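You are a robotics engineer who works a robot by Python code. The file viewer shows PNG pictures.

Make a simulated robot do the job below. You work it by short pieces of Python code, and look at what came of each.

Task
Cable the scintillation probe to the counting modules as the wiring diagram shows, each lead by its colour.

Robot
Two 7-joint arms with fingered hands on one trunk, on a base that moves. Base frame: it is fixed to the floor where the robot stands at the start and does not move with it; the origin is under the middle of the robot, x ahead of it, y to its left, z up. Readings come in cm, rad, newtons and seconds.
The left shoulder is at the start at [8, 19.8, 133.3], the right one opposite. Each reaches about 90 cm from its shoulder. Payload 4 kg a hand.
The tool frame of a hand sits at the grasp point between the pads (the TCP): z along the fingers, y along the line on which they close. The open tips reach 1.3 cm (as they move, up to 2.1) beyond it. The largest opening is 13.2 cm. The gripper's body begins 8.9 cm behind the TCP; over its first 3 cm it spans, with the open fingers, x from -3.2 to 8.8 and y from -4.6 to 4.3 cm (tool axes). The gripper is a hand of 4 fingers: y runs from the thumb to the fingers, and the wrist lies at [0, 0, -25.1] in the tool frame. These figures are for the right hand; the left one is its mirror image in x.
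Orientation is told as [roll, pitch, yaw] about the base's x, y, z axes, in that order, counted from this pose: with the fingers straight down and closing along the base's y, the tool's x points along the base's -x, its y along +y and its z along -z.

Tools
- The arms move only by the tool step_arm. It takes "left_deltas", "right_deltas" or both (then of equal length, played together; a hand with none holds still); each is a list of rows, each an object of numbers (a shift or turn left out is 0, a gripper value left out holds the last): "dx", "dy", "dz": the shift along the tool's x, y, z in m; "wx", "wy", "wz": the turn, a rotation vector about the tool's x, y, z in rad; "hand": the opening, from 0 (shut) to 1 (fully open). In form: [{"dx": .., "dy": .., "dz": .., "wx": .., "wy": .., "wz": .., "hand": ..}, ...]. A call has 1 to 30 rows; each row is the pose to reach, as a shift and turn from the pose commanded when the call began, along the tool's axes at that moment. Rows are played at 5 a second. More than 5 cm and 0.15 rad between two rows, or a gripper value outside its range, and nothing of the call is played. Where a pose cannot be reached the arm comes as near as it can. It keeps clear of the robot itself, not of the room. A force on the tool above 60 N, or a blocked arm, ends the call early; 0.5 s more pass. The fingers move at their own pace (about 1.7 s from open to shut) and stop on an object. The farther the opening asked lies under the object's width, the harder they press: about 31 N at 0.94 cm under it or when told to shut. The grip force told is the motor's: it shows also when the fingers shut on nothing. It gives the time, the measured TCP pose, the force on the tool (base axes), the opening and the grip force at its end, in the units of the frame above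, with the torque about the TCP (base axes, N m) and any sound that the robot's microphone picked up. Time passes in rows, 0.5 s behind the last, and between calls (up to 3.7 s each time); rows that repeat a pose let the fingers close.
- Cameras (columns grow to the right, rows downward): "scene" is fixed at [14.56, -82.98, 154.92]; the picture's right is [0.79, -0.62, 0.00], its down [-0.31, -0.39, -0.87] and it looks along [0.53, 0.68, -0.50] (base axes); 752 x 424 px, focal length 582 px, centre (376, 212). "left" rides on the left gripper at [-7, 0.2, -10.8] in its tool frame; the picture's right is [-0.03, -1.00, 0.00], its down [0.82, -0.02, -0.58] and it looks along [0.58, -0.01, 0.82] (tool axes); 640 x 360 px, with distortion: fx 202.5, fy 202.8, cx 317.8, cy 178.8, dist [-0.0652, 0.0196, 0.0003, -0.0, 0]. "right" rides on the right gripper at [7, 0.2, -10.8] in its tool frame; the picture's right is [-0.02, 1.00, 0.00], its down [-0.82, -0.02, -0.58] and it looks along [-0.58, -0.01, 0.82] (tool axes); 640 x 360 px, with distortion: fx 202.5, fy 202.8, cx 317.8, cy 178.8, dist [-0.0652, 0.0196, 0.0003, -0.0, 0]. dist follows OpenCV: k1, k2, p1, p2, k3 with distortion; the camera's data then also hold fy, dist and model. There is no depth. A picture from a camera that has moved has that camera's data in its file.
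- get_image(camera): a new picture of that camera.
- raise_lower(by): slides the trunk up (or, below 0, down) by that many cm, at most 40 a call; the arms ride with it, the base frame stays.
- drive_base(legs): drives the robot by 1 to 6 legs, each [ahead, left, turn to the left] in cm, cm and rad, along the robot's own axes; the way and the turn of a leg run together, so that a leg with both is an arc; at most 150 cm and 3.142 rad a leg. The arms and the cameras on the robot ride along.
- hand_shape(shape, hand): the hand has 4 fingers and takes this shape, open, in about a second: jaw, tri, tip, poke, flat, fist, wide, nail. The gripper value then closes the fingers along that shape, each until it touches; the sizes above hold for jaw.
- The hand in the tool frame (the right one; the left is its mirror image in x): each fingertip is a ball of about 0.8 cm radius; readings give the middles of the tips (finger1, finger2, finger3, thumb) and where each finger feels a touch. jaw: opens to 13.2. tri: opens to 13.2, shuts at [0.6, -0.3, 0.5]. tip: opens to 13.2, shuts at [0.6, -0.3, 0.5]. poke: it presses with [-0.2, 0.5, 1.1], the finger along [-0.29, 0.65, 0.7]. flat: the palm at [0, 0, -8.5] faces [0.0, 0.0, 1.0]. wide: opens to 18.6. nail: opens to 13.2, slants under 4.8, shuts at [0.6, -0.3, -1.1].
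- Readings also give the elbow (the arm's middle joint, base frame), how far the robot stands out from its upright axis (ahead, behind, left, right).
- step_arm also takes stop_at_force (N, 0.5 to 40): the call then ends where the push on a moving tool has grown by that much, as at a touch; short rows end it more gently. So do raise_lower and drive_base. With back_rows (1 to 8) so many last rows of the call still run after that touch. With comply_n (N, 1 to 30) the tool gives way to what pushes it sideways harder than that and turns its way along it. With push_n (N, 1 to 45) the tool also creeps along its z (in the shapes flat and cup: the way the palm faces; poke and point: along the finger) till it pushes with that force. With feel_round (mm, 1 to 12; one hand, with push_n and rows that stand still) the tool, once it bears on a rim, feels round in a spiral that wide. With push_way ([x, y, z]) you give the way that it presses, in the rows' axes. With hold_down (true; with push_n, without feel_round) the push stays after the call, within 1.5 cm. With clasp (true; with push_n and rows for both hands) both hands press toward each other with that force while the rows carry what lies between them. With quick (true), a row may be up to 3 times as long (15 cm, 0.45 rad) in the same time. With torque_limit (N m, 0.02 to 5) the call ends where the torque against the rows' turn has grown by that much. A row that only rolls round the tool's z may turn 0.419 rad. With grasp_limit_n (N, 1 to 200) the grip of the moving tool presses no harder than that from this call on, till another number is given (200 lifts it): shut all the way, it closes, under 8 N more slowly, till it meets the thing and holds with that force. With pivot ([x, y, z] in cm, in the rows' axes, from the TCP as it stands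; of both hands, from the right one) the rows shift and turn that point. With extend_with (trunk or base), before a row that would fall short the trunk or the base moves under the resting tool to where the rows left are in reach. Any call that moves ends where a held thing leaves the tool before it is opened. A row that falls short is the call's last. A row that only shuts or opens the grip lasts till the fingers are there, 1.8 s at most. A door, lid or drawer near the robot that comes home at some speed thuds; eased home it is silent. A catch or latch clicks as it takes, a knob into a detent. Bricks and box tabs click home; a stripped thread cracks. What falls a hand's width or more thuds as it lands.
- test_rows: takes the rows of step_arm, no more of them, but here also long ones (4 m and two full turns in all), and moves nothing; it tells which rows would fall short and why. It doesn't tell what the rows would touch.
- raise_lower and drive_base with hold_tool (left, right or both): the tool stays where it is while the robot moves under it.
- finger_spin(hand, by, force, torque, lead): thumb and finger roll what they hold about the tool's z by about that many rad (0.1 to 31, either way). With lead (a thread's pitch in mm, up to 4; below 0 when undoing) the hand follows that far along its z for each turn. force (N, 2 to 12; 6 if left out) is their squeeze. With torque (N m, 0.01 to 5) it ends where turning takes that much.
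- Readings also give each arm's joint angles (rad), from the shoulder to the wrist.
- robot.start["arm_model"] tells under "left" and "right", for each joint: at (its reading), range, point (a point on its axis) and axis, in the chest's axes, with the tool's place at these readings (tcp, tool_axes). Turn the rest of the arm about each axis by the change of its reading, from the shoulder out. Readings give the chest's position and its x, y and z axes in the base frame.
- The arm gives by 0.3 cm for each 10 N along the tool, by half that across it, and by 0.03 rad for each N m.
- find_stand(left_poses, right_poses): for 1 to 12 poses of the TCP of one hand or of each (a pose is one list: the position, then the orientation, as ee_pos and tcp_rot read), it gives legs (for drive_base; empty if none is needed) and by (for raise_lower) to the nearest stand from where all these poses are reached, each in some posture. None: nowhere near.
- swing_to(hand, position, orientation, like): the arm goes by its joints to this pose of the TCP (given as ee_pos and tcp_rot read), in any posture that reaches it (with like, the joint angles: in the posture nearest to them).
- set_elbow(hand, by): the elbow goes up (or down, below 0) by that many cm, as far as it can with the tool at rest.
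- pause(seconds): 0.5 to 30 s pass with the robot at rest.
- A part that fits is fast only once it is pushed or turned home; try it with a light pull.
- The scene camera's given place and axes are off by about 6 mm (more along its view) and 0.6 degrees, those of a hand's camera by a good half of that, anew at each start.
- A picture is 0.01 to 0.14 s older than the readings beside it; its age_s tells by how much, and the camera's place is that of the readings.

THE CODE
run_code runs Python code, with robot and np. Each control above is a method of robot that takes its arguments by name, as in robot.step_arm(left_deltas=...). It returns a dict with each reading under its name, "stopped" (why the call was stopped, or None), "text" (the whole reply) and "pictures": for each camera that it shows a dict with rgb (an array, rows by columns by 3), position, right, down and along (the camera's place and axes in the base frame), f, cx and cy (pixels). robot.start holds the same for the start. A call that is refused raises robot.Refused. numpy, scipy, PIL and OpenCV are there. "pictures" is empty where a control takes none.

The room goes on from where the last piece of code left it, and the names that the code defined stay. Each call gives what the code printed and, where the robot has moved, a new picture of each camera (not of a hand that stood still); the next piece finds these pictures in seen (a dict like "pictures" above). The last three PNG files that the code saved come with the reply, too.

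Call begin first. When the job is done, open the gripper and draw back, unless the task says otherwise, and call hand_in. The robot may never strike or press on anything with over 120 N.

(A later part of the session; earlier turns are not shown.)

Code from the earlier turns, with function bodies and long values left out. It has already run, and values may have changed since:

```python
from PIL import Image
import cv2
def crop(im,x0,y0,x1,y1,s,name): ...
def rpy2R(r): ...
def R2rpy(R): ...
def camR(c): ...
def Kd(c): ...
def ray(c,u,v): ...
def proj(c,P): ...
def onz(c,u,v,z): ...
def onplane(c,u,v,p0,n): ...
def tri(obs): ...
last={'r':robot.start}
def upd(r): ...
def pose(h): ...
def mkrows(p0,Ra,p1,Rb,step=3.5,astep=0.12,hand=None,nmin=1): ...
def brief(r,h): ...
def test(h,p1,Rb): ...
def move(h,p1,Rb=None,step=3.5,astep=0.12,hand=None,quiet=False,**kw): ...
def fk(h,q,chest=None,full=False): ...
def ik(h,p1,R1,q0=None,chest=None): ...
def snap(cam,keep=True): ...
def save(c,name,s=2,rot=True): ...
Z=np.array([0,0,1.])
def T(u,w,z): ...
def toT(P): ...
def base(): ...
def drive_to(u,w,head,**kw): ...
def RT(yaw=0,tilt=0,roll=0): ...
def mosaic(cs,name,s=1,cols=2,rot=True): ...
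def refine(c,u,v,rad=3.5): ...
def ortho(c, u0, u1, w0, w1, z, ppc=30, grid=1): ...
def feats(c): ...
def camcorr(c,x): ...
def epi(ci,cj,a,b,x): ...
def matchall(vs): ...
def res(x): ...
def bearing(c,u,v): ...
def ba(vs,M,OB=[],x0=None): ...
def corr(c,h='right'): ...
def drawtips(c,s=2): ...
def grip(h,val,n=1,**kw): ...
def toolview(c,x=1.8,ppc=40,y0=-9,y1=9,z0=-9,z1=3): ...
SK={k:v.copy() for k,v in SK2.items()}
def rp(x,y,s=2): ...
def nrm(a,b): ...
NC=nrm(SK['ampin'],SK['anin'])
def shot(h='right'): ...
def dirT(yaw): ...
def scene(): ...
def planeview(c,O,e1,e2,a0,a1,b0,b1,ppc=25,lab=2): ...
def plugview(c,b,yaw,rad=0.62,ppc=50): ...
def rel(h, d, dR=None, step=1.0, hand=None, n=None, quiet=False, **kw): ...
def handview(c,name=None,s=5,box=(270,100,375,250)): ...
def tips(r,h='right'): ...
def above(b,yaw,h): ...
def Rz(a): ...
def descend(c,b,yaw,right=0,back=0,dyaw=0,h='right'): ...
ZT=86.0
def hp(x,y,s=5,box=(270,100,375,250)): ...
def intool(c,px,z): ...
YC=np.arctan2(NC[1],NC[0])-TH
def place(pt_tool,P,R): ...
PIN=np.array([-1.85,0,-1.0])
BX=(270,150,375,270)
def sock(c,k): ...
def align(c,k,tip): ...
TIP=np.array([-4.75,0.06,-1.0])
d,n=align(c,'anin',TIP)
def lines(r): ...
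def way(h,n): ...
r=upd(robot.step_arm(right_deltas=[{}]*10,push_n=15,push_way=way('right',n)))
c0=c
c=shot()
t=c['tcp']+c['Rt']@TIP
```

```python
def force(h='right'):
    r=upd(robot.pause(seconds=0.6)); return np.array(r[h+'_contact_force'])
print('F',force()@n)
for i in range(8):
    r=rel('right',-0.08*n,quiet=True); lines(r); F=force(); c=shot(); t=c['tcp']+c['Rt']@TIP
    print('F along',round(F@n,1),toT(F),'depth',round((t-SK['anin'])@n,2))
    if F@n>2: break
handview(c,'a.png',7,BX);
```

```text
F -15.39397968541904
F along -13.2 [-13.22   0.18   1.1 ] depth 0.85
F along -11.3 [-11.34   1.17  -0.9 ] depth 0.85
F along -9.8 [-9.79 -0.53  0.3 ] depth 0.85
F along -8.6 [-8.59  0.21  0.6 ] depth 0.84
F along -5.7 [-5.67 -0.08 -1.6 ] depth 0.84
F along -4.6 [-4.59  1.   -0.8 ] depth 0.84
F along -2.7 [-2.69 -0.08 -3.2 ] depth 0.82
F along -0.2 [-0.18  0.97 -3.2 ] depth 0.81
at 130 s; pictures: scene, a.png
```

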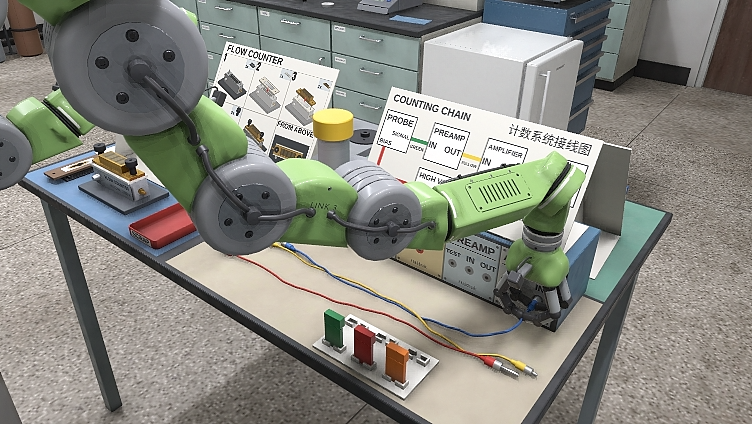

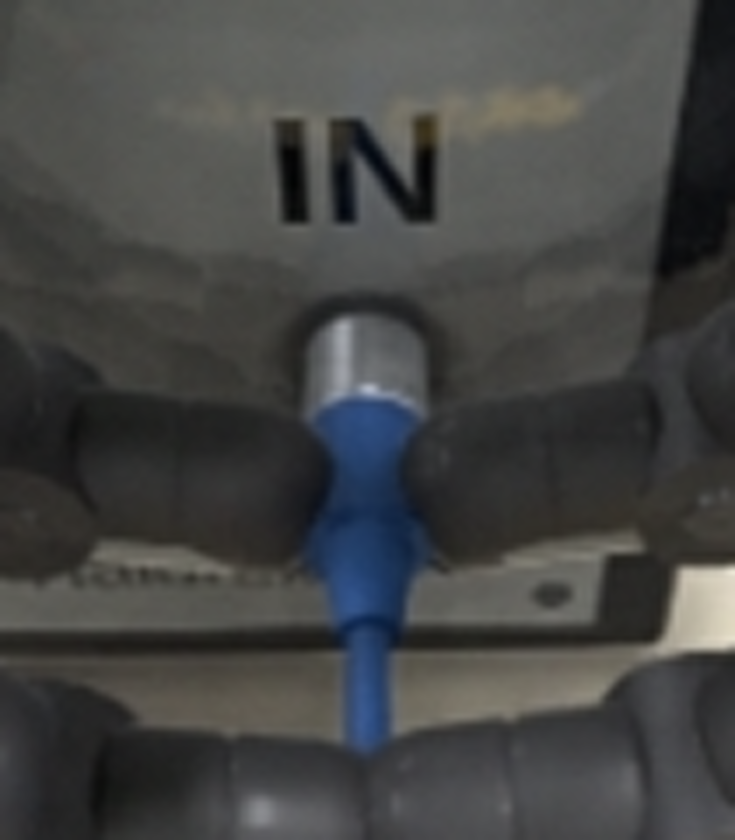

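```python
r=rel('right',-0.14*n-0.1*Z,quiet=True); lines(r); F=force(); c=shot(); t=c['tcp']+c['Rt']@TIP
print('F along',round(F@n,1),toT(F),'depth',round((t-SK['anin'])@n,2))
if (t-SK['anin'])@n>0.7:
    r=rel('right',0.14*n,quiet=True)
    r=grip('right',0.19,3); lines(r); tips(r)
    c0=shot()
    r=rel('right',-0.8*n+0.3*Z,step=0.5,quiet=True)
    r=rel('right',-1.5*n+5*Z,step=1.0); lines(r)
    c=shot()
    Image.fromarray(np.hstack([handview(c0,None,5,(250,130,395,280)),handview(c,None,5,(250,130,395,280))])).save('a.png')
```

```text
F along 2.5 [ 2.49  0.53 -0.7 ] depth 0.63
at 131 s; pictures: scene
```

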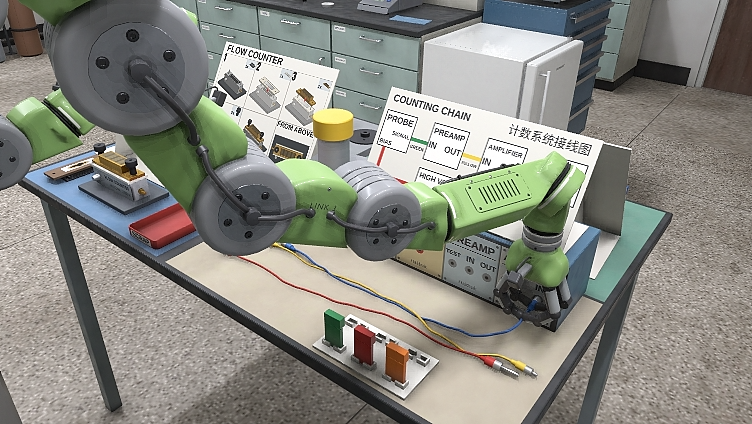

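```python
handview(c,'a.png',7,BX); print(toT(c['tcp']),toT(c['tcp_read']))
```

```text
[ 70.15 -57.12  90.52] [ 70.14 -57.25  90.6 ]
at 131 s; pictures: a.png
```

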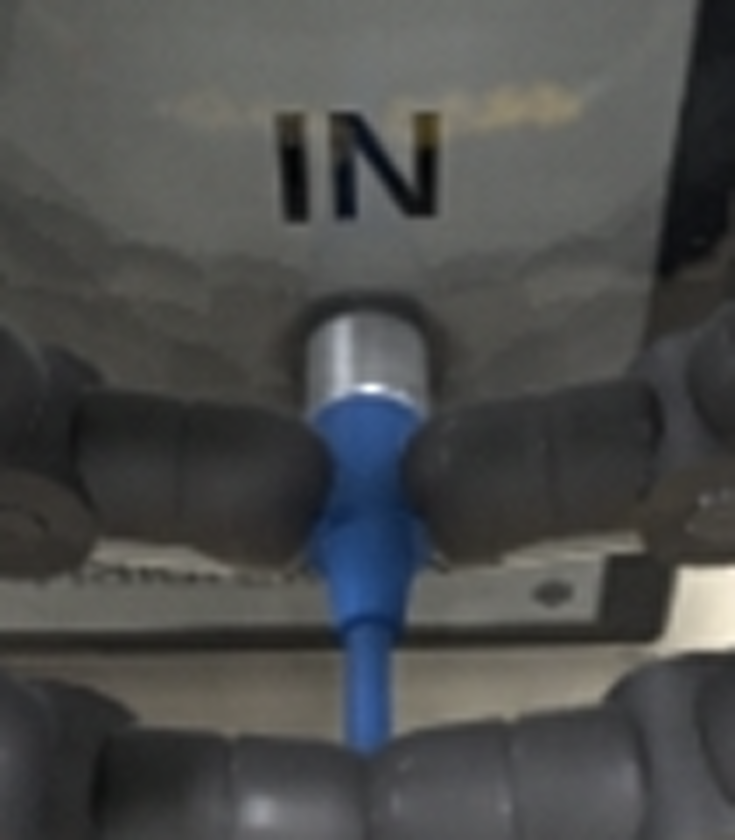

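```python
def release(n,h='right',g=0.19,up=5):
    r=grip(h,g,3); lines(r); tips(r,h)
    c0=shot(h)
    r=rel(h,-0.8*n+0.3*Z,step=0.5,quiet=True); lines(r)
    r=rel(h,-1.5*n+up*Z,step=1.0); lines(r)
    c=shot(h)
    Image.fromarray(np.hstack([handview(c0,None,5,(250,130,395,280)),handview(c,None,5,(250,130,395,280))])).save('a.png')
r=rel('right',0.25*n,quiet=True); print(toT(force()))
release(n)
```

```text
[-3.64  0.67  0.3 ]
gap 2.65 grip 0.1 tips [[1.81, 2.08, -1.09], [-1.78, 2.09, -1.07], [-1.82, -2.09, -1.06], [1.91, -2.11, -1.1]] touch None F [-1.1, 0.0, 0.1]
t 137.3 stopped None right [ 79.53 -40.    95.89] [0.001, -0.025, 0.259] F [1.2, 0.2, 0.2] T [-0.02, 0.01, 0.05] gap 2.65 grip 0.0
   table frame [ 68.03 -57.42  95.89] F [ 1.21 -0.08  0.2 ]
at 137 s; pictures: scene, right, a.png
```

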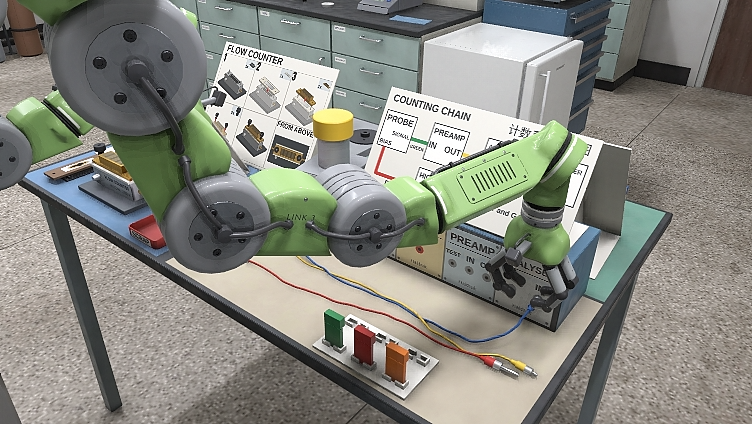

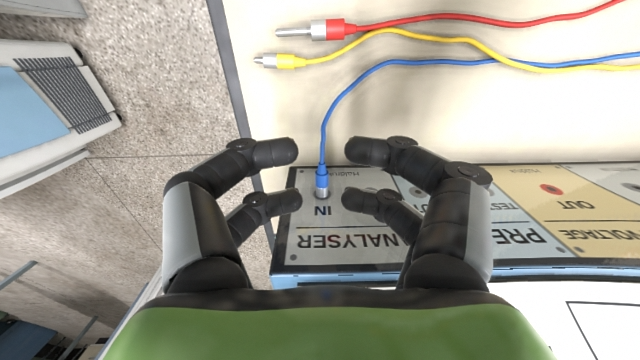

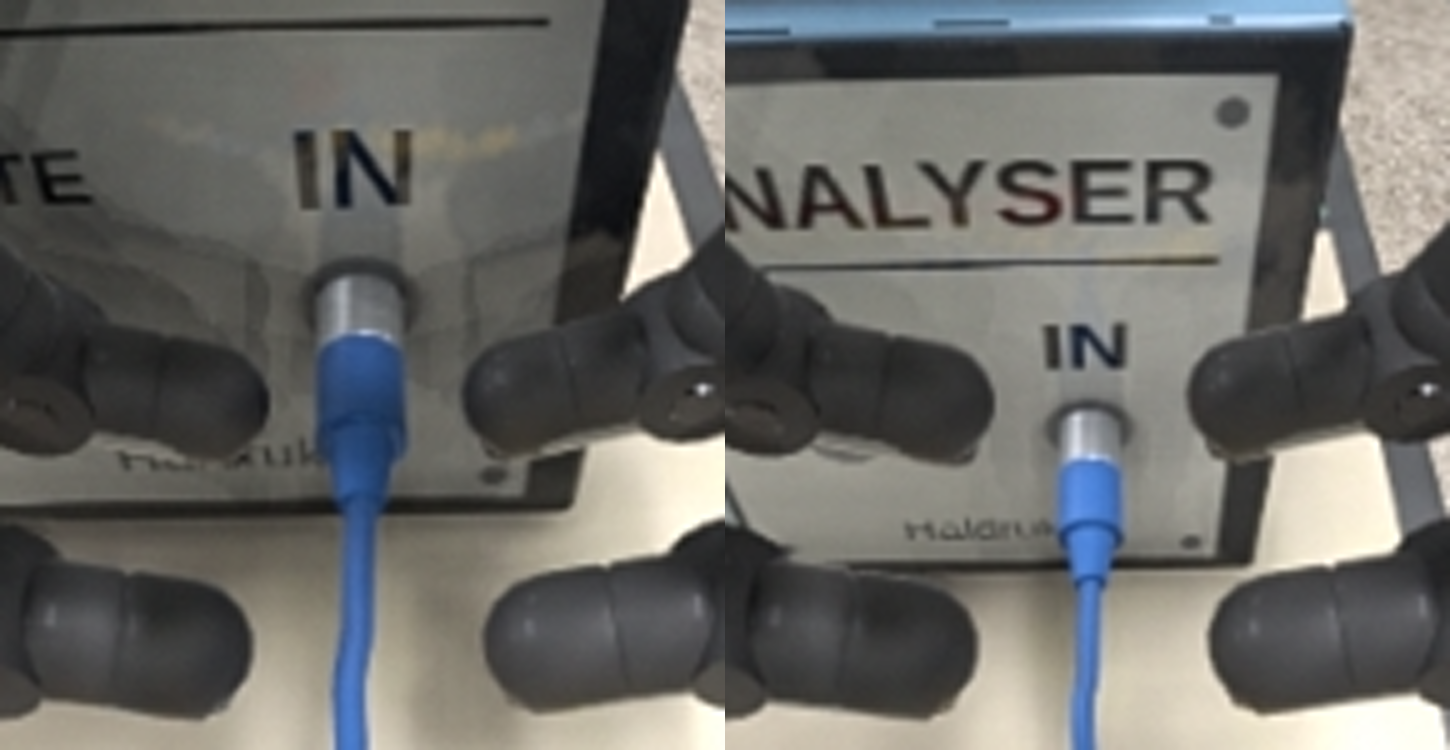

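```python
r=move('right',T(63,-55,99),RT(-0.5,0),hand=0.36)
c=shot()
Image.fromarray(ortho(c,52,74,-66,-36,ZT+0.7,40)).save('a.png')
```

```text
t 138.8 stopped None right [ 74.05 -38.75  98.88] [-0.003, 0.0, -0.263] F [0.3, -0.8, 0.4] T [-0.02, 0.01, -0.01] gap 4.83 grip 0.0
at 139 s; pictures: scene, right, a.png
```

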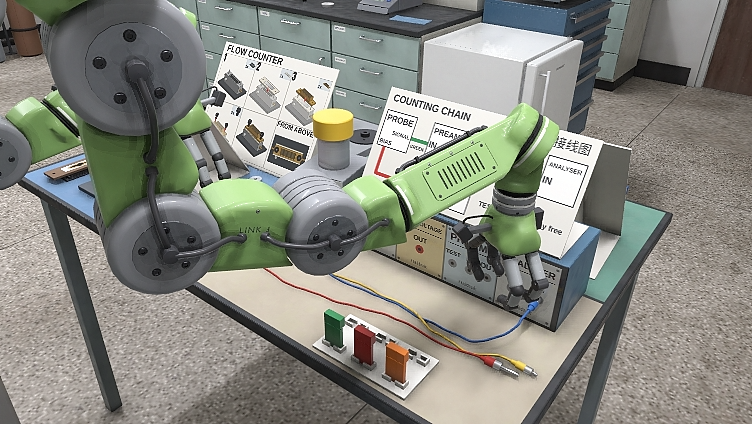

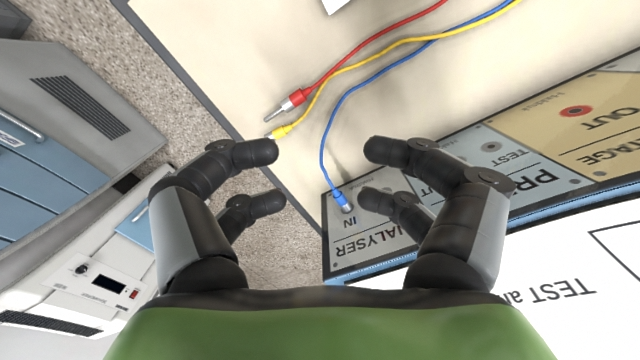

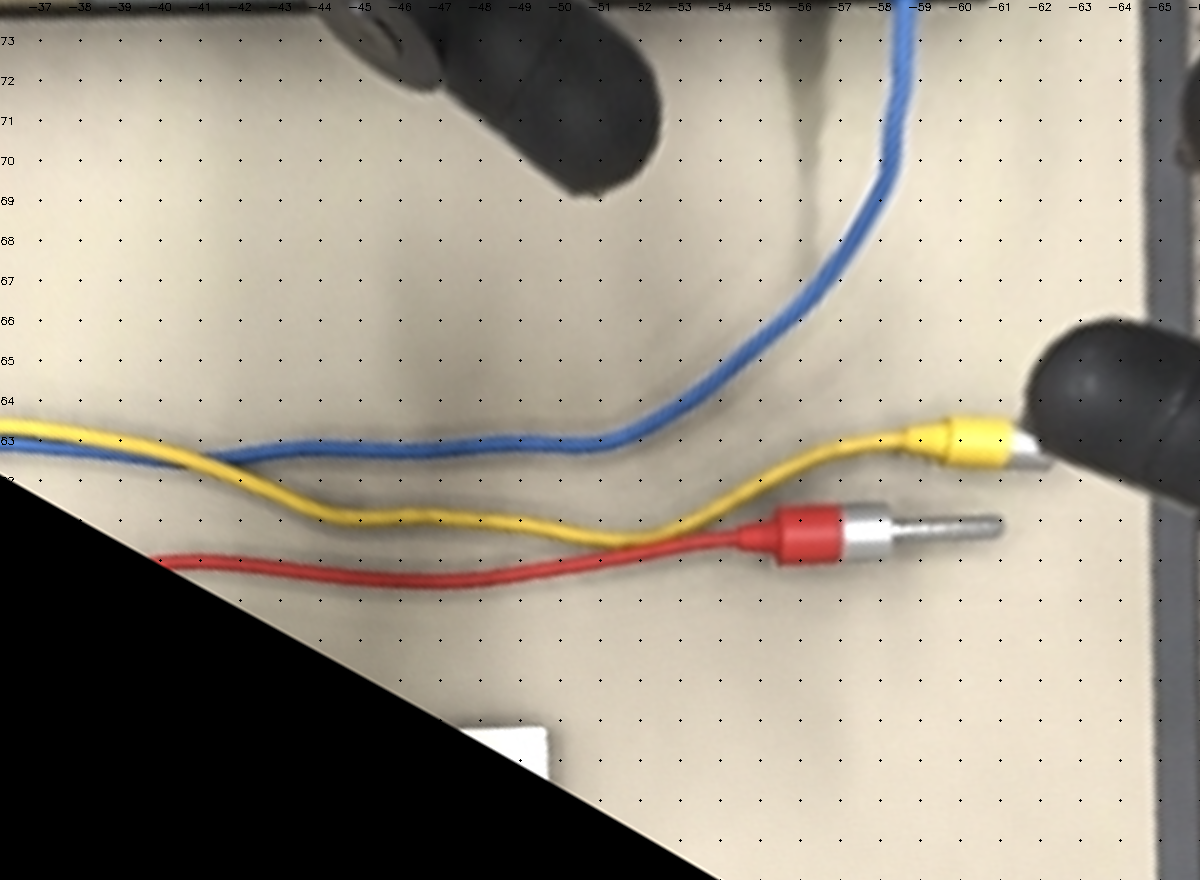

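```python
b=(62.85,-61.9);yaw=-1.6
r=move('right',T(b[0],b[1],96)+1.8*dirT(yaw),RT(yaw,0),hand=0.16)
r=move('right',T(b[0],b[1],89.5)+1.8*dirT(yaw),RT(yaw,0))
c=shot()
Image.fromarray(plugview(c,b,yaw)).save('a.png')
```

```text
t 141.6 stopped None right [ 75.92 -47.36  96.09] [-0.001, 0.006, -1.365] F [-0.7, 0.4, -0.6] T [0.01, -0.02, -0.01] gap 2.01 grip 0.1
t 142.5 stopped None right [ 75.91 -47.33  89.44] [0.002, 0.002, -1.368] F [0.7, -0.2, 0.3] T [-0.04, -0.02, 0.02] gap 2.02 grip 0.1
at 142 s; pictures: scene, right, a.png
```

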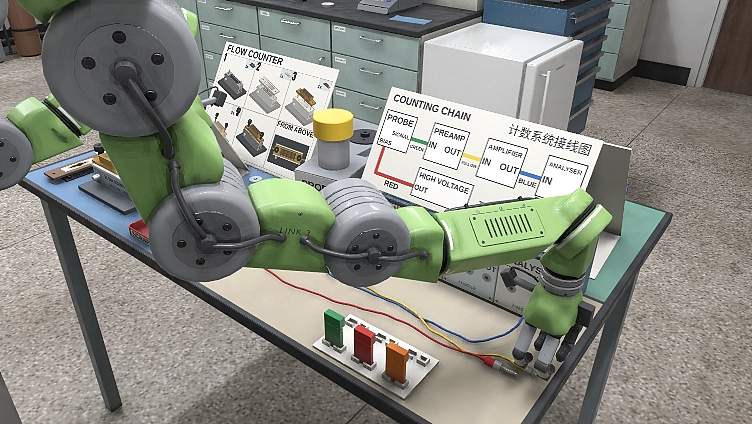

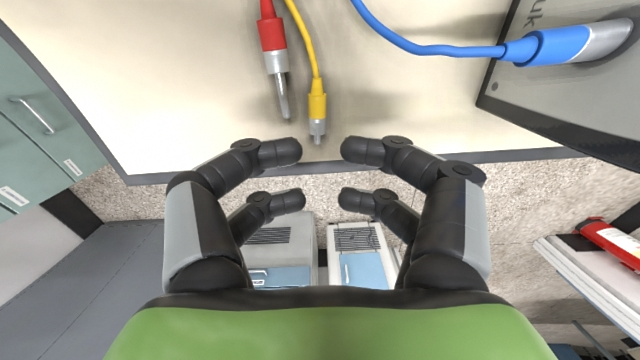

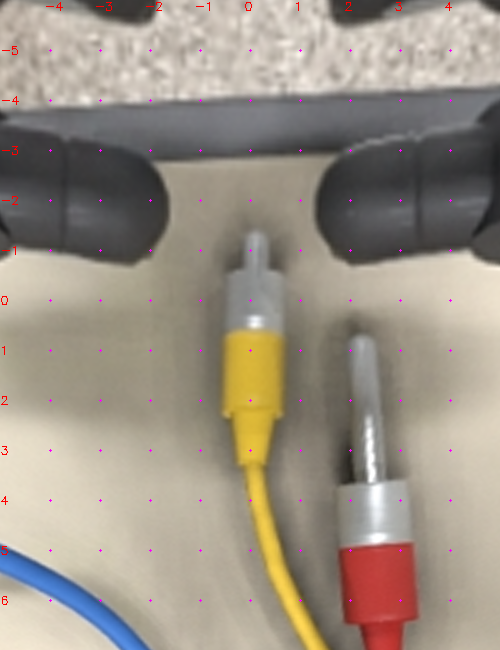

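```python
def pick(c,b,yaw,right=0,back=0,dyaw=0,h='right',pair=1,lift=2.4,f2=15):
    pin=T(b[0],b[1],0)+right*dirT(yaw-np.pi/2)-back*dirT(yaw)
    tgt=pin-pair*1.8*dirT(yaw+dyaw); d=tgt-c['tcp']; d[2]=ZT+0.2-0.5*(c['tcp'][2]+c['tcp_read'][2])
    r=rel(h,d,Rz(dyaw),step=1.0,quiet=True)
    r=rel(h,[0,0,-1.0],step=0.2,stop_at_force=2.0,quiet=True); print('down',r[h+'_ee_pos'][2]); tips(r,h)
    c0=shot(h)
    r=upd(robot.step_arm(**{h+'_deltas':[{'hand':0.0}]*4},grasp_limit_n=5,push_n=3)); print('shut',r[h+'_ee_pos'][2]); lines(r); tips(r,h)
    c1=shot(h)
    r=rel(h,[0,0,lift],step=0.8,quiet=True); lines(r); tips(r,h)
    r=grip(h,0.0,3,grasp_limit_n=f2); lines(r); tips(r,h)
    c2=shot(h)
    Image.fromarray(np.hstack([handview(k) for k in (c0,c1,c2)])).save('a.png')
    return c1,c2
_,c=pick(c,b,yaw,0.1,0.03,0,pair=-1,f2=10)
```

```text
down 85.66
gap 2.05 grip 0.2 tips [[1.85, 1.78, -1.02], [-1.74, 1.83, -1.14], [-1.77, -1.9, -1.13], [1.9, -1.77, -1.17]] touch [[1.79, 1.81, -0.19], None, None, [2.02, -1.92, -0.49]] F [-1.4, -0.3, 0.4]
shut 85.59
gap 0.58 grip 4.8 tips [[1.87, 1.17, -1.23], [-1.81, 0.59, -1.18], [-1.81, -0.57, -1.22], [1.89, -1.27, -1.16]] touch [[1.74, 0.56, -0.95], None, None, [1.97, -0.78, -0.95]] F [0.2, -0.1, 3.1]
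gap 0.52 grip 4.7 tips [[1.74, 1.17, -1.1], [-1.81, 0.59, -1.18], [-1.81, -0.57, -1.22], [1.8, -1.17, -1.11]] touch [[1.79, 0.56, -1.1], None, None, [1.82, -0.55, -0.96]] F [0.5, -0.3, -0.1]
gap 0.22 grip 9.6 tips [[1.8, 1.05, -1.16], [-1.82, 0.69, -1.1], [-1.75, -0.59, -1.13], [1.8, -1.17, -1.11]] touch [[1.79, 0.6, -1.02], None, None, [1.93, -0.57, -0.83]] F [0.7, 1.3, 0.0]
at 149 s; pictures: scene, right, a.png
```

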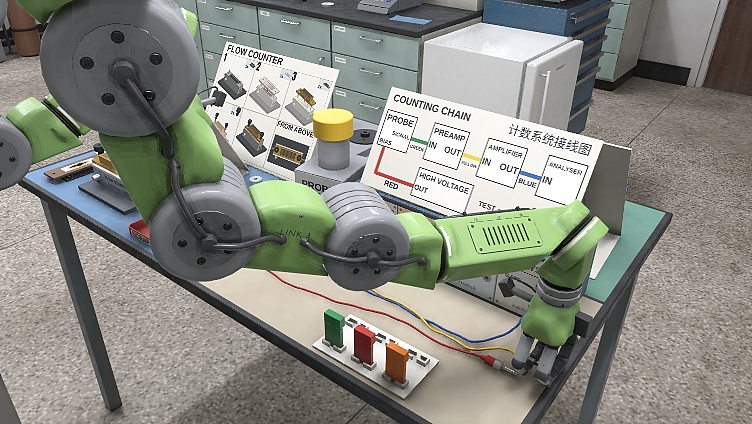

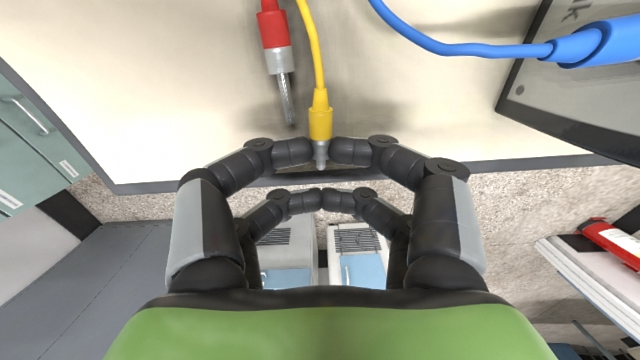

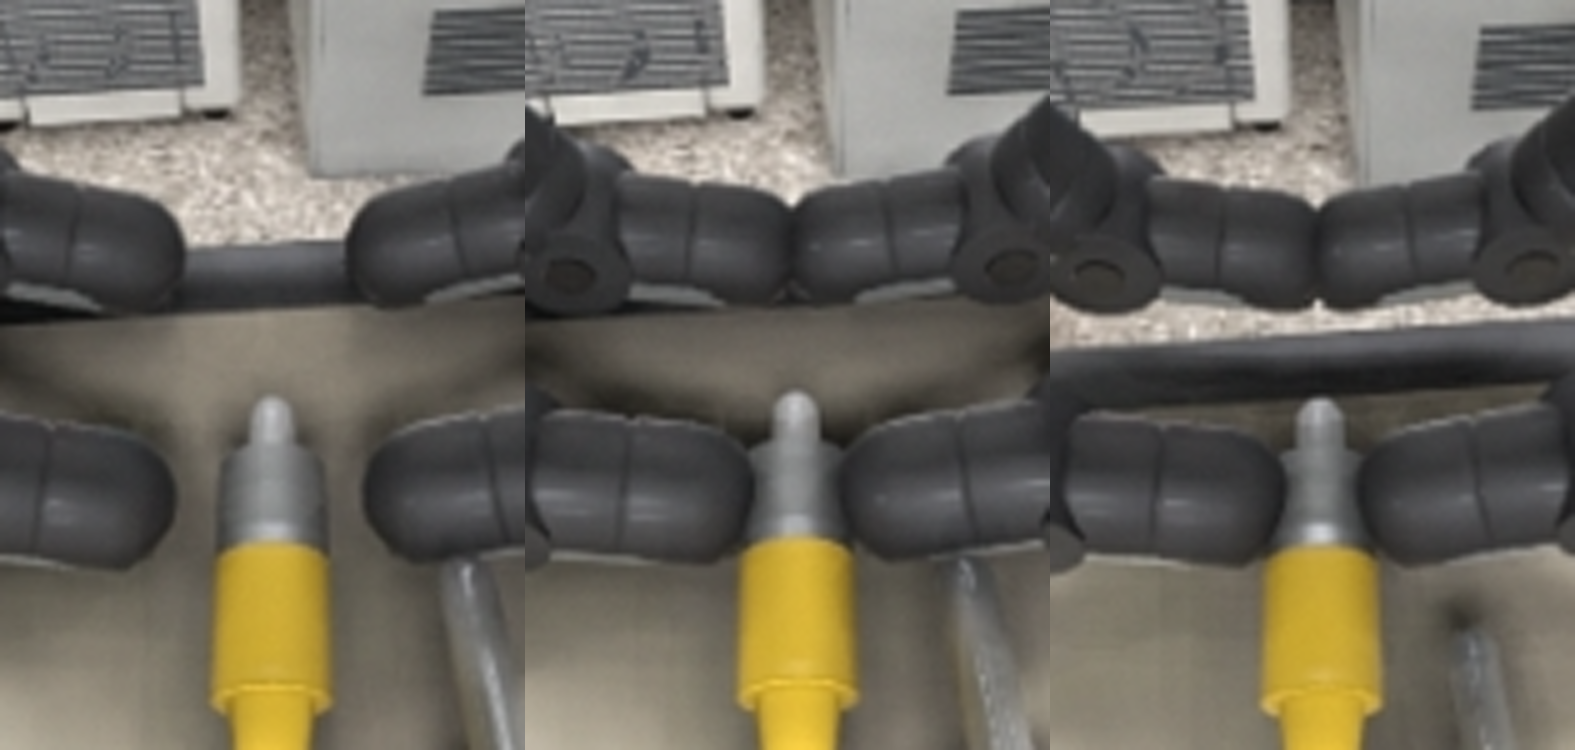

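```python
def setdown(h='right',g=0.17):
    z=pose(h)[0][2]
    r=rel(h,[0,0,86.3-z],step=1.0,quiet=True)
    r=rel(h,[0,0,-1.0],step=0.2,stop_at_force=2.0,quiet=True); print('down',r[h+'_ee_pos'][2]); tips(r,h)
    r=rel(h,[0,0,0.05],quiet=True)
    r=grip(h,g,3); lines(r); tips(r,h)
    r=rel(h,[0,0,4],step=1.0,quiet=True); lines(r)
b=(54.5,-61.0);yaw=-1.85
r=rel('right',[0,0,1.5],quiet=True)
r=move('right',T(b[0],b[1],89.3)+1.8*dirT(yaw),RT(yaw,0),step=1.2)
setdown()
b2=toT(T(b[0],b[1],0)-1.6*dirT(yaw))[:2]
r=move('right',T(b2[0],b2[1],89.5)-1.8*dirT(yaw),RT(yaw,0),step=1.2)
c=shot(); Image.fromarray(plugview(c,b2,yaw,0.7)).save('a.png'); b=b2
```

```text
t 152.7 stopped None right [ 66.98 -48.26  89.4 ] [-0.003, -0.004, -1.615] F [0.2, 0.9, 0.7] T [-0.01, -0.03, 0.02] gap 0.18 grip 10.1
   > right_touch: [[1.8, 0.62, -1.0], -, -, [1.84, -0.6, -0.95]]
down 85.81
gap 0.22 grip 10.1 tips [[1.8, 1.05, -1.16], [-1.82, 0.69, -1.1], [-1.75, -0.59, -1.13], [1.89, -1.13, -1.04]] touch [[1.82, 0.67, -1.01], None, None, [1.91, -0.66, -0.84]] F [-1.4, 0.5, -0.8]
gap 2.13 grip 0.0 tips [[1.7, 2.01, -0.97], [-1.78, 1.87, -1.15], [-1.84, -1.86, -1.12], [1.92, -1.87, -1.05]] touch None F [-0.7, -0.3, 0.6]
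t 160.2 stopped None right [ 67.47 -43.2   89.36] [-0.003, -0.005, -1.615] F [-0.7, 0.8, 0.4] T [0.03, -0.01, 0.03] gap 2.14 grip 0.1
at 160 s; pictures: scene, right, a.png
```

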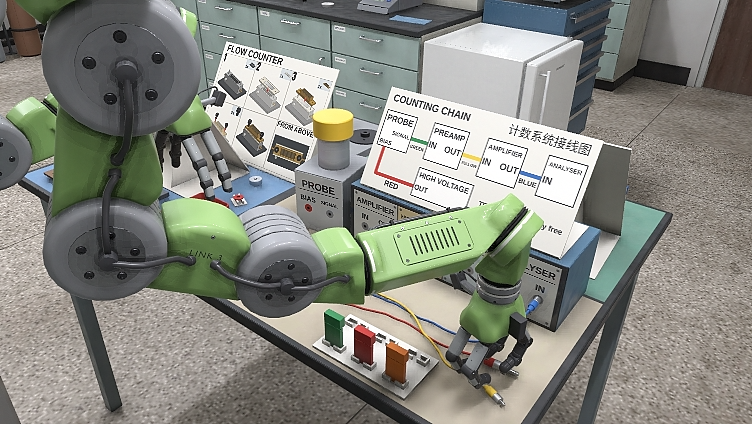

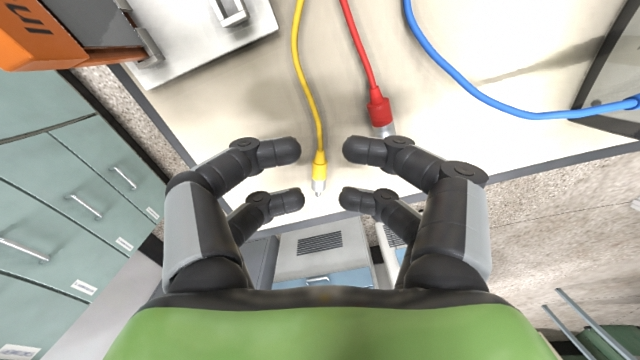

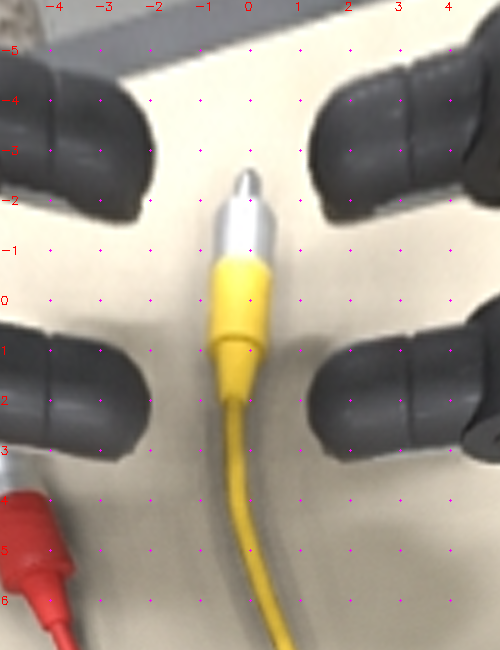

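```python
r=rel('right',5.0*dirT(yaw),step=1.5,quiet=True); c=shot()
_,c=pick(c,b,yaw,-0.1,-1.1,-0.07,pair=-1,f2=10,lift=1.6)
Image.open('a.png').save('b.png')
b=(52.0,-60.5);yaw=-1.8
r=move('right',T(b[0],b[1],87.5)+1.8*dirT(yaw),RT(yaw,0),step=1.2)
setdown()
b=toT(T(b[0],b[1],0)-1.5*dirT(yaw))[:2]
r=move('right',T(b[0],b[1],89.5)-1.8*dirT(yaw),RT(yaw,0),step=1.2)
c=shot(); Image.fromarray(plugview(c,b,yaw,0.7)).save('a.png')
```

```text
down 85.66
gap 2.12 grip 0.2 tips [[1.76, 1.95, -1.08], [-1.78, 1.87, -1.15], [-1.84, -1.86, -1.12], [1.92, -1.87, -1.05]] touch None F [0.6, -0.4, -0.4]
shut 85.64
gap 0.46 grip 5.3 tips [[1.84, 1.04, -1.07], [-1.73, 0.59, -1.25], [-1.8, -0.64, -1.16], [1.94, -1.3, -1.11]] touch [[1.92, 0.63, -0.89], None, None, [1.85, -0.76, -0.9]] F [0.6, 0.2, 4.2]
gap 0.45 grip 5.4 tips [[1.84, 1.04, -1.07], [-1.73, 0.59, -1.25], [-1.8, -0.64, -1.16], [1.94, -1.3, -1.11]] touch [[1.92, 0.51, -1.0], None, None, [1.91, -0.62, -1.08]] F [0.1, -0.1, 0.0]
gap 0.43 grip 9.7 tips [[1.76, 0.99, -1.1], [-1.73, 0.59, -1.25], [-1.8, -0.64, -1.16], [1.92, -1.2, -1.11]] touch [[1.95, 0.56, -0.96], None, None, [1.92, -0.73, -1.17]] F [0.3, -0.7, 0.1]
t 168.5 stopped None right [ 64.88 -48.43  87.63] [-0.004, -0.006, -1.562] F [0.3, 0.1, -0.4] T [0.02, -0.02, -0.01] gap 0.32 grip 10.2
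   > right_touch: [[1.8, 0.58, -0.99], -, -, [1.78, -0.7, -0.95]]
down 85.78
gap 0.37 grip 9.7 tips [[1.76, 0.99, -1.1], [-1.73, 0.59, -1.25], [-1.8, -0.64, -1.16], [1.79, -1.18, -1.12]] touch [[1.82, 0.55, -0.97], None, None, [1.82, -0.7, -1.07]] F [-0.7, 0.0, 0.7]
gap 2.31 grip 0.1 tips [[1.83, 1.86, -1.05], [-1.82, 1.88, -1.09], [-1.85, -1.9, -1.1], [1.9, -1.98, -1.14]] touch None F [0.4, 0.7, -0.6]
t 175.9 stopped None right [ 64.87 -43.26  89.52] [0.003, -0.002, -1.563] F [0.5, 0.2, 0.4] T [-0.03, 0.03, 0.0] gap 2.31 grip 0.1
at 176 s; pictures: scene, right, b.png, a.png
```

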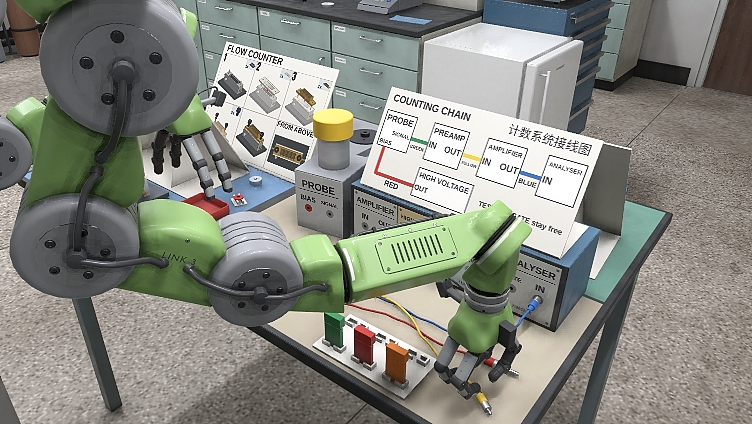

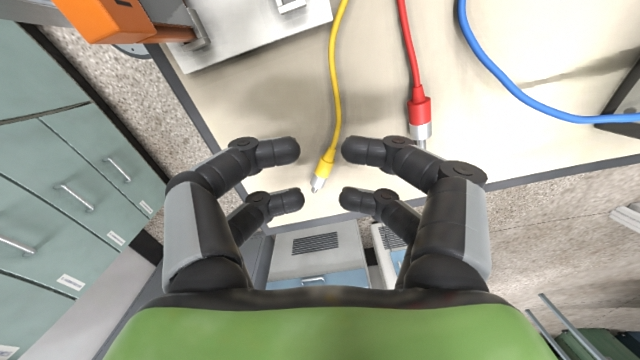

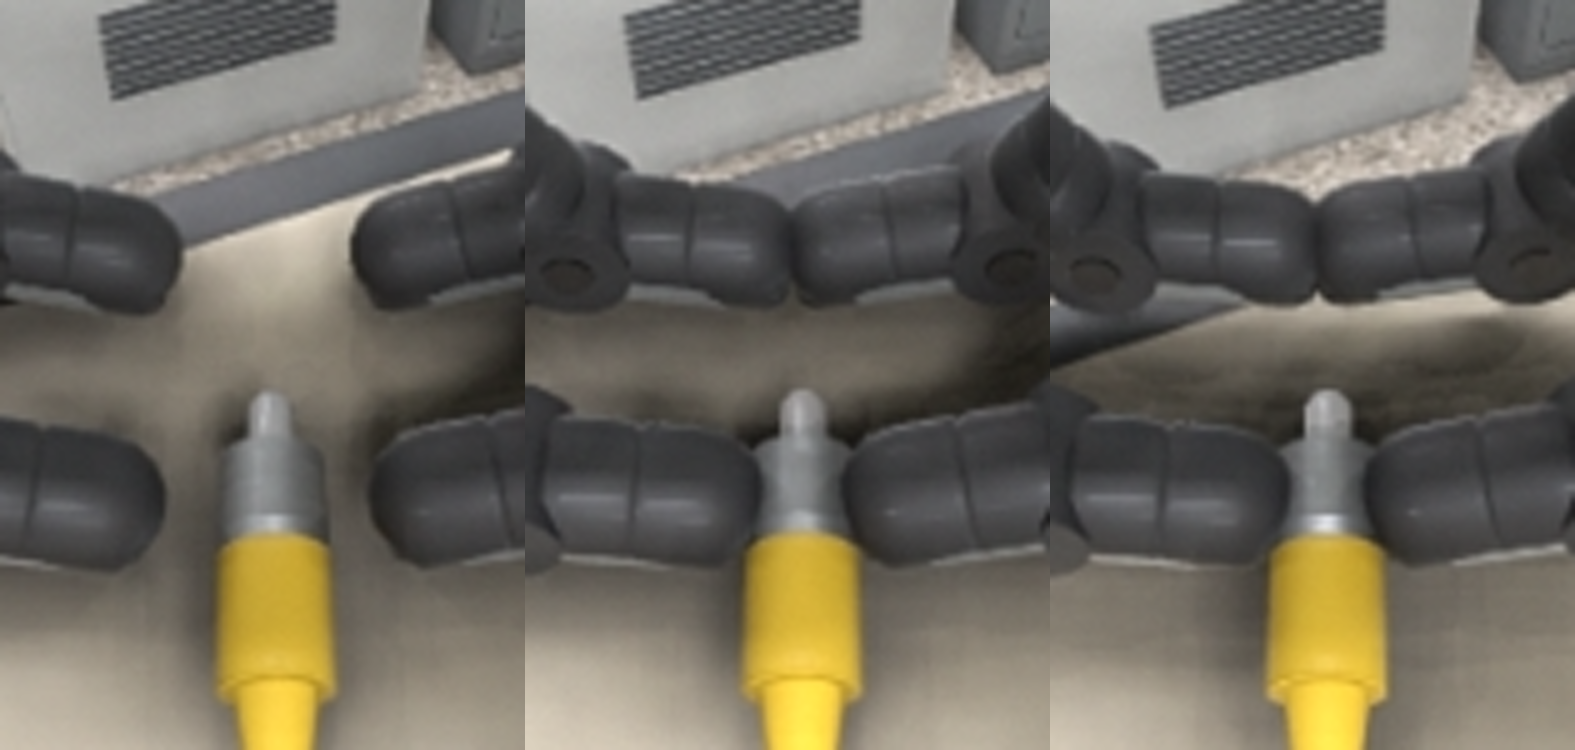

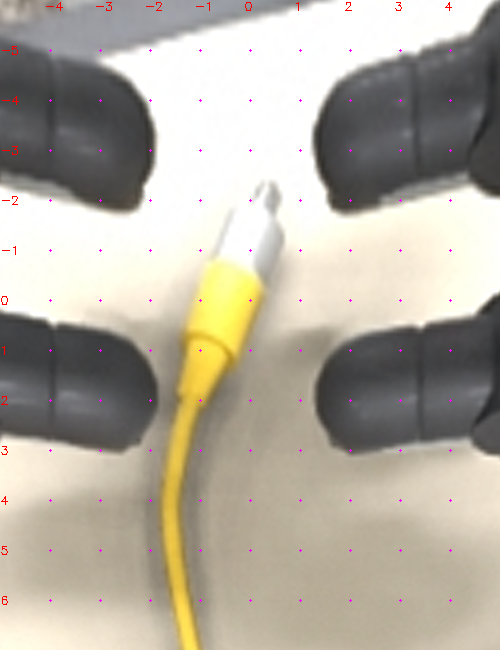

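```python
def reaim(b,yaw,right,back,dyaw): 
    return toT(T(b[0],b[1],0)+right*dirT(yaw-np.pi/2)-back*dirT(yaw))[:2], yaw+dyaw
def hover(b,yaw,z=89.5,rad=0.7,h='right',hand=None,name='a.png',step=2.5):
    r=move(h,T(b[0],b[1],z)-1.8*dirT(yaw),RT(yaw,0),step=step,hand=hand)
    c=shot(h); Image.fromarray(plugview(c,b,yaw,rad)).save(name); return c
b,yaw=reaim(b,yaw,-0.59,0.35,-0.35)
c=hover(b,yaw)
print([toT(x) for x in fk('right',last['r']['right_joint angles'],full=True)[2]])
```

```text
t 176.9 stopped None right [ 65.68 -43.27  89.45] [-0.007, 0.001, -1.917] F [0.3, -0.2, 0.1] T [-0.03, -0.03, 0.0] gap 2.31 grip 0.0
[array([ 19.07, -38.03, 151.45]), array([ 19.07, -38.03, 141.45]), array([ 13.75, -35.02, 125.81]), array([ 27.17, -42.59, 118.21]), array([ 35.68, -47.4 , 114.64]), array([ 53.74, -57.6 , 114.68]), array([ 53.71, -57.57, 107.68])]
at 177 s; pictures: scene, right, a.png
```

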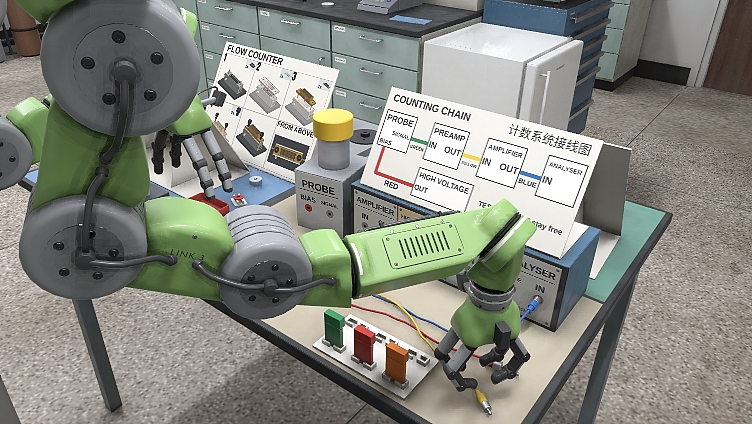

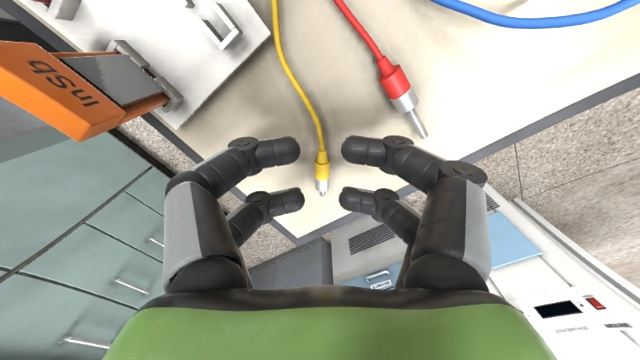

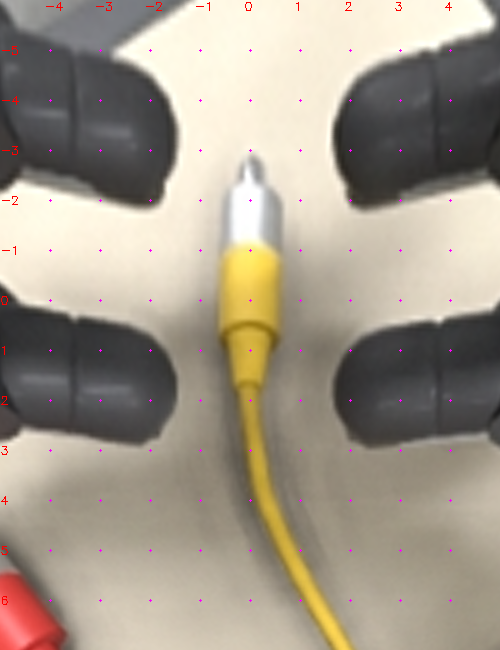

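```python
cA,c=pick(c,b,yaw,0.0,0.05,-0.015,f2=15)
```

```text
down 85.69
gap 2.34 grip 0.0 tips [[1.83, 1.86, -1.05], [-1.82, 1.88, -1.09], [-1.85, -1.9, -1.1], [1.9, -1.98, -1.14]] touch None F [-0.8, -0.2, -0.5]
shut 85.72
gap 0.26 grip 4.4 tips [[1.73, 0.6, -1.02], [-1.8, 1.17, -1.12], [-1.75, -1.19, -1.14], [1.78, -0.85, -0.99]] touch [[1.8, 0.68, -0.15], [-1.89, 0.63, -0.89], [-1.8, -0.57, -1.06], None] F [1.0, 0.2, 2.9]
gap 0.25 grip 5.2 tips [[1.73, 0.6, -1.02], [-1.8, 1.17, -1.12], [-1.75, -1.19, -1.14], [1.78, -0.85, -0.99]] touch [None, [-1.97, 0.51, -0.96], [-1.83, -0.53, -0.96], None] F [-0.6, -0.7, -0.5]
gap 0.13 grip 14.9 tips [[1.8, 0.45, -1.07], [-1.76, 1.12, -1.09], [-1.79, -1.05, -1.21], [1.78, -0.85, -0.99]] touch [None, [-1.95, 0.59, -1.02], [-1.8, -0.62, -1.08], None] F [-0.5, 0.4, -0.8]
at 184 s; pictures: scene, right, a.png
```

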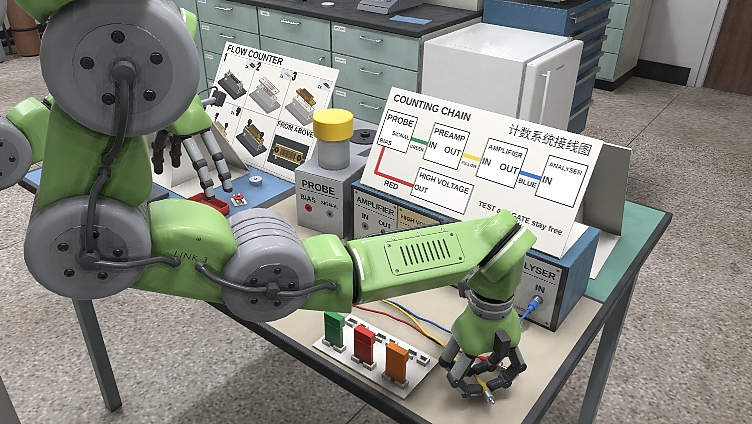

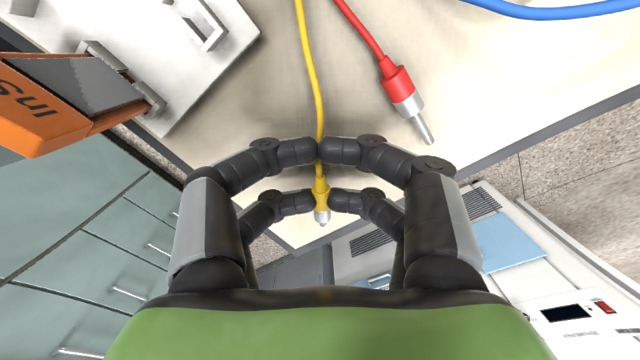

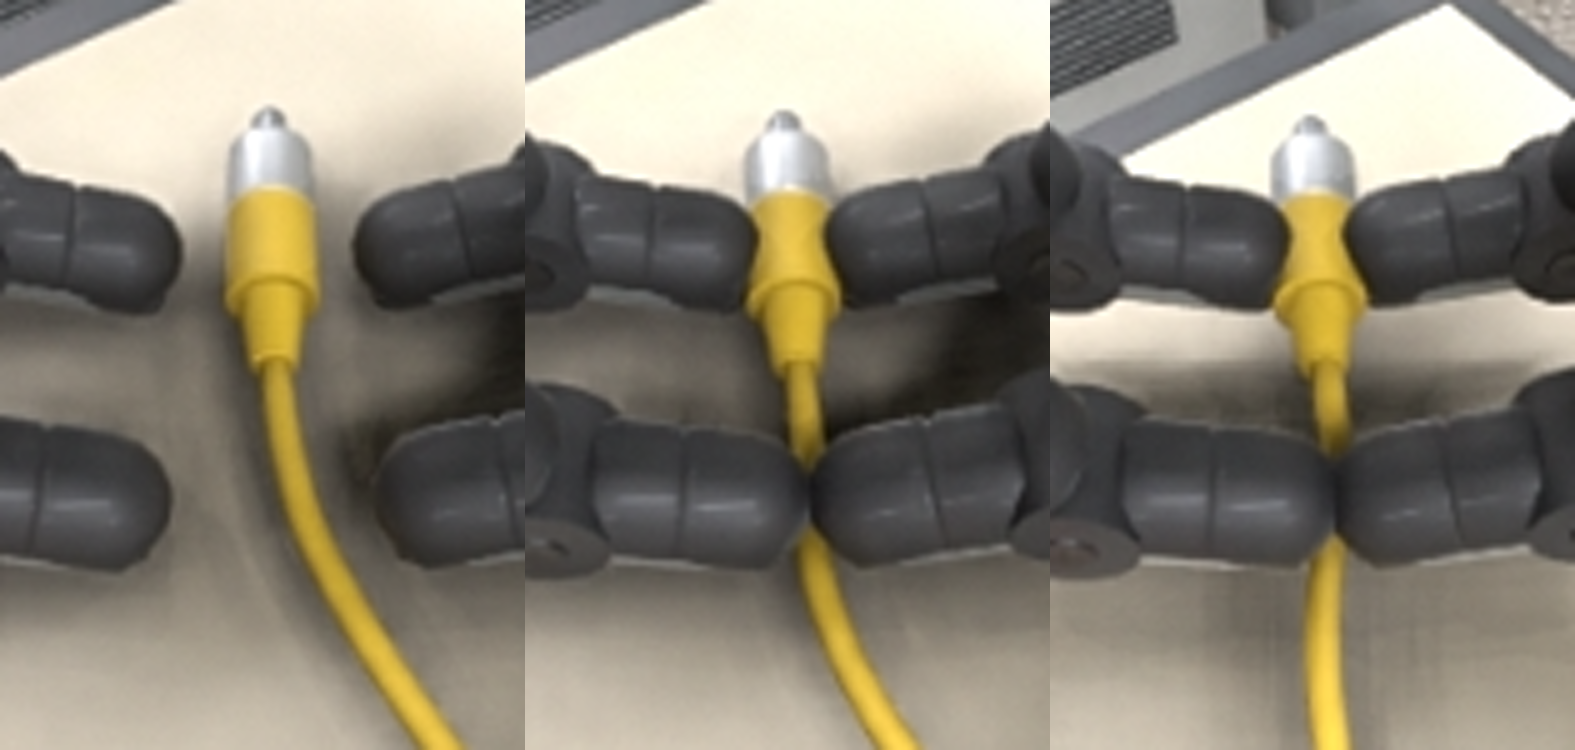

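```python
r=rel('right',[0,0,5],step=1.5,quiet=True)
r=move('right',place(PIN,T(61,-57,95),RT(-1.7)),RT(-1.7),step=2,quiet=True)
r=move('right',place(PIN,T(65,-51,94),RT(-0.8)),RT(-0.8),step=1.5,astep=0.09,quiet=True)
r=move('right',place(PIN,T(66.5,-48,92.5),RT(-0.2)),RT(-0.2),step=1.5,astep=0.09,quiet=True)
r=move('right',place(PIN,SK['preout']-4.5*NC,RT(YC,0.03)),RT(YC,0.03),step=1.5,astep=0.08); tips(r)
c=shot()
def ruler(a,s=8):
    a=a.copy()
    for y in range(0,a.shape[0],40): cv2.putText(a,str(y),(0,y+4),0,0.4,(255,0,0),1); cv2.line(a,(30,y),(40,y),(255,0,0),1)
    return a
BY=(292,160,352,250)
Image.fromarray(np.hstack([handview(cA,None,10,BY),handview(c,None,10,BY)])).save('a.png')
```

```text
t 191.5 stopped None right [ 76.89 -30.44  90.39] [0.0, -0.029, 0.251] F [0.7, -0.5, 1.0] T [0.02, 0.06, 0.03] gap 0.0 grip 15.3
   > right_touch: [-, [-1.95, 0.48, -0.94], [-1.8, -0.65, -0.9], -]
gap 0.0 grip 15.3 tips [[1.8, 0.45, -1.07], [-1.77, 0.99, -1.1], [-1.79, -1.05, -1.21], [1.88, -0.92, -0.97]] touch [None, [-1.95, 0.48, -0.94], [-1.8, -0.65, -0.9], None] F [0.7, -0.5, 1.0]
at 192 s; pictures: scene, right, a.png
```

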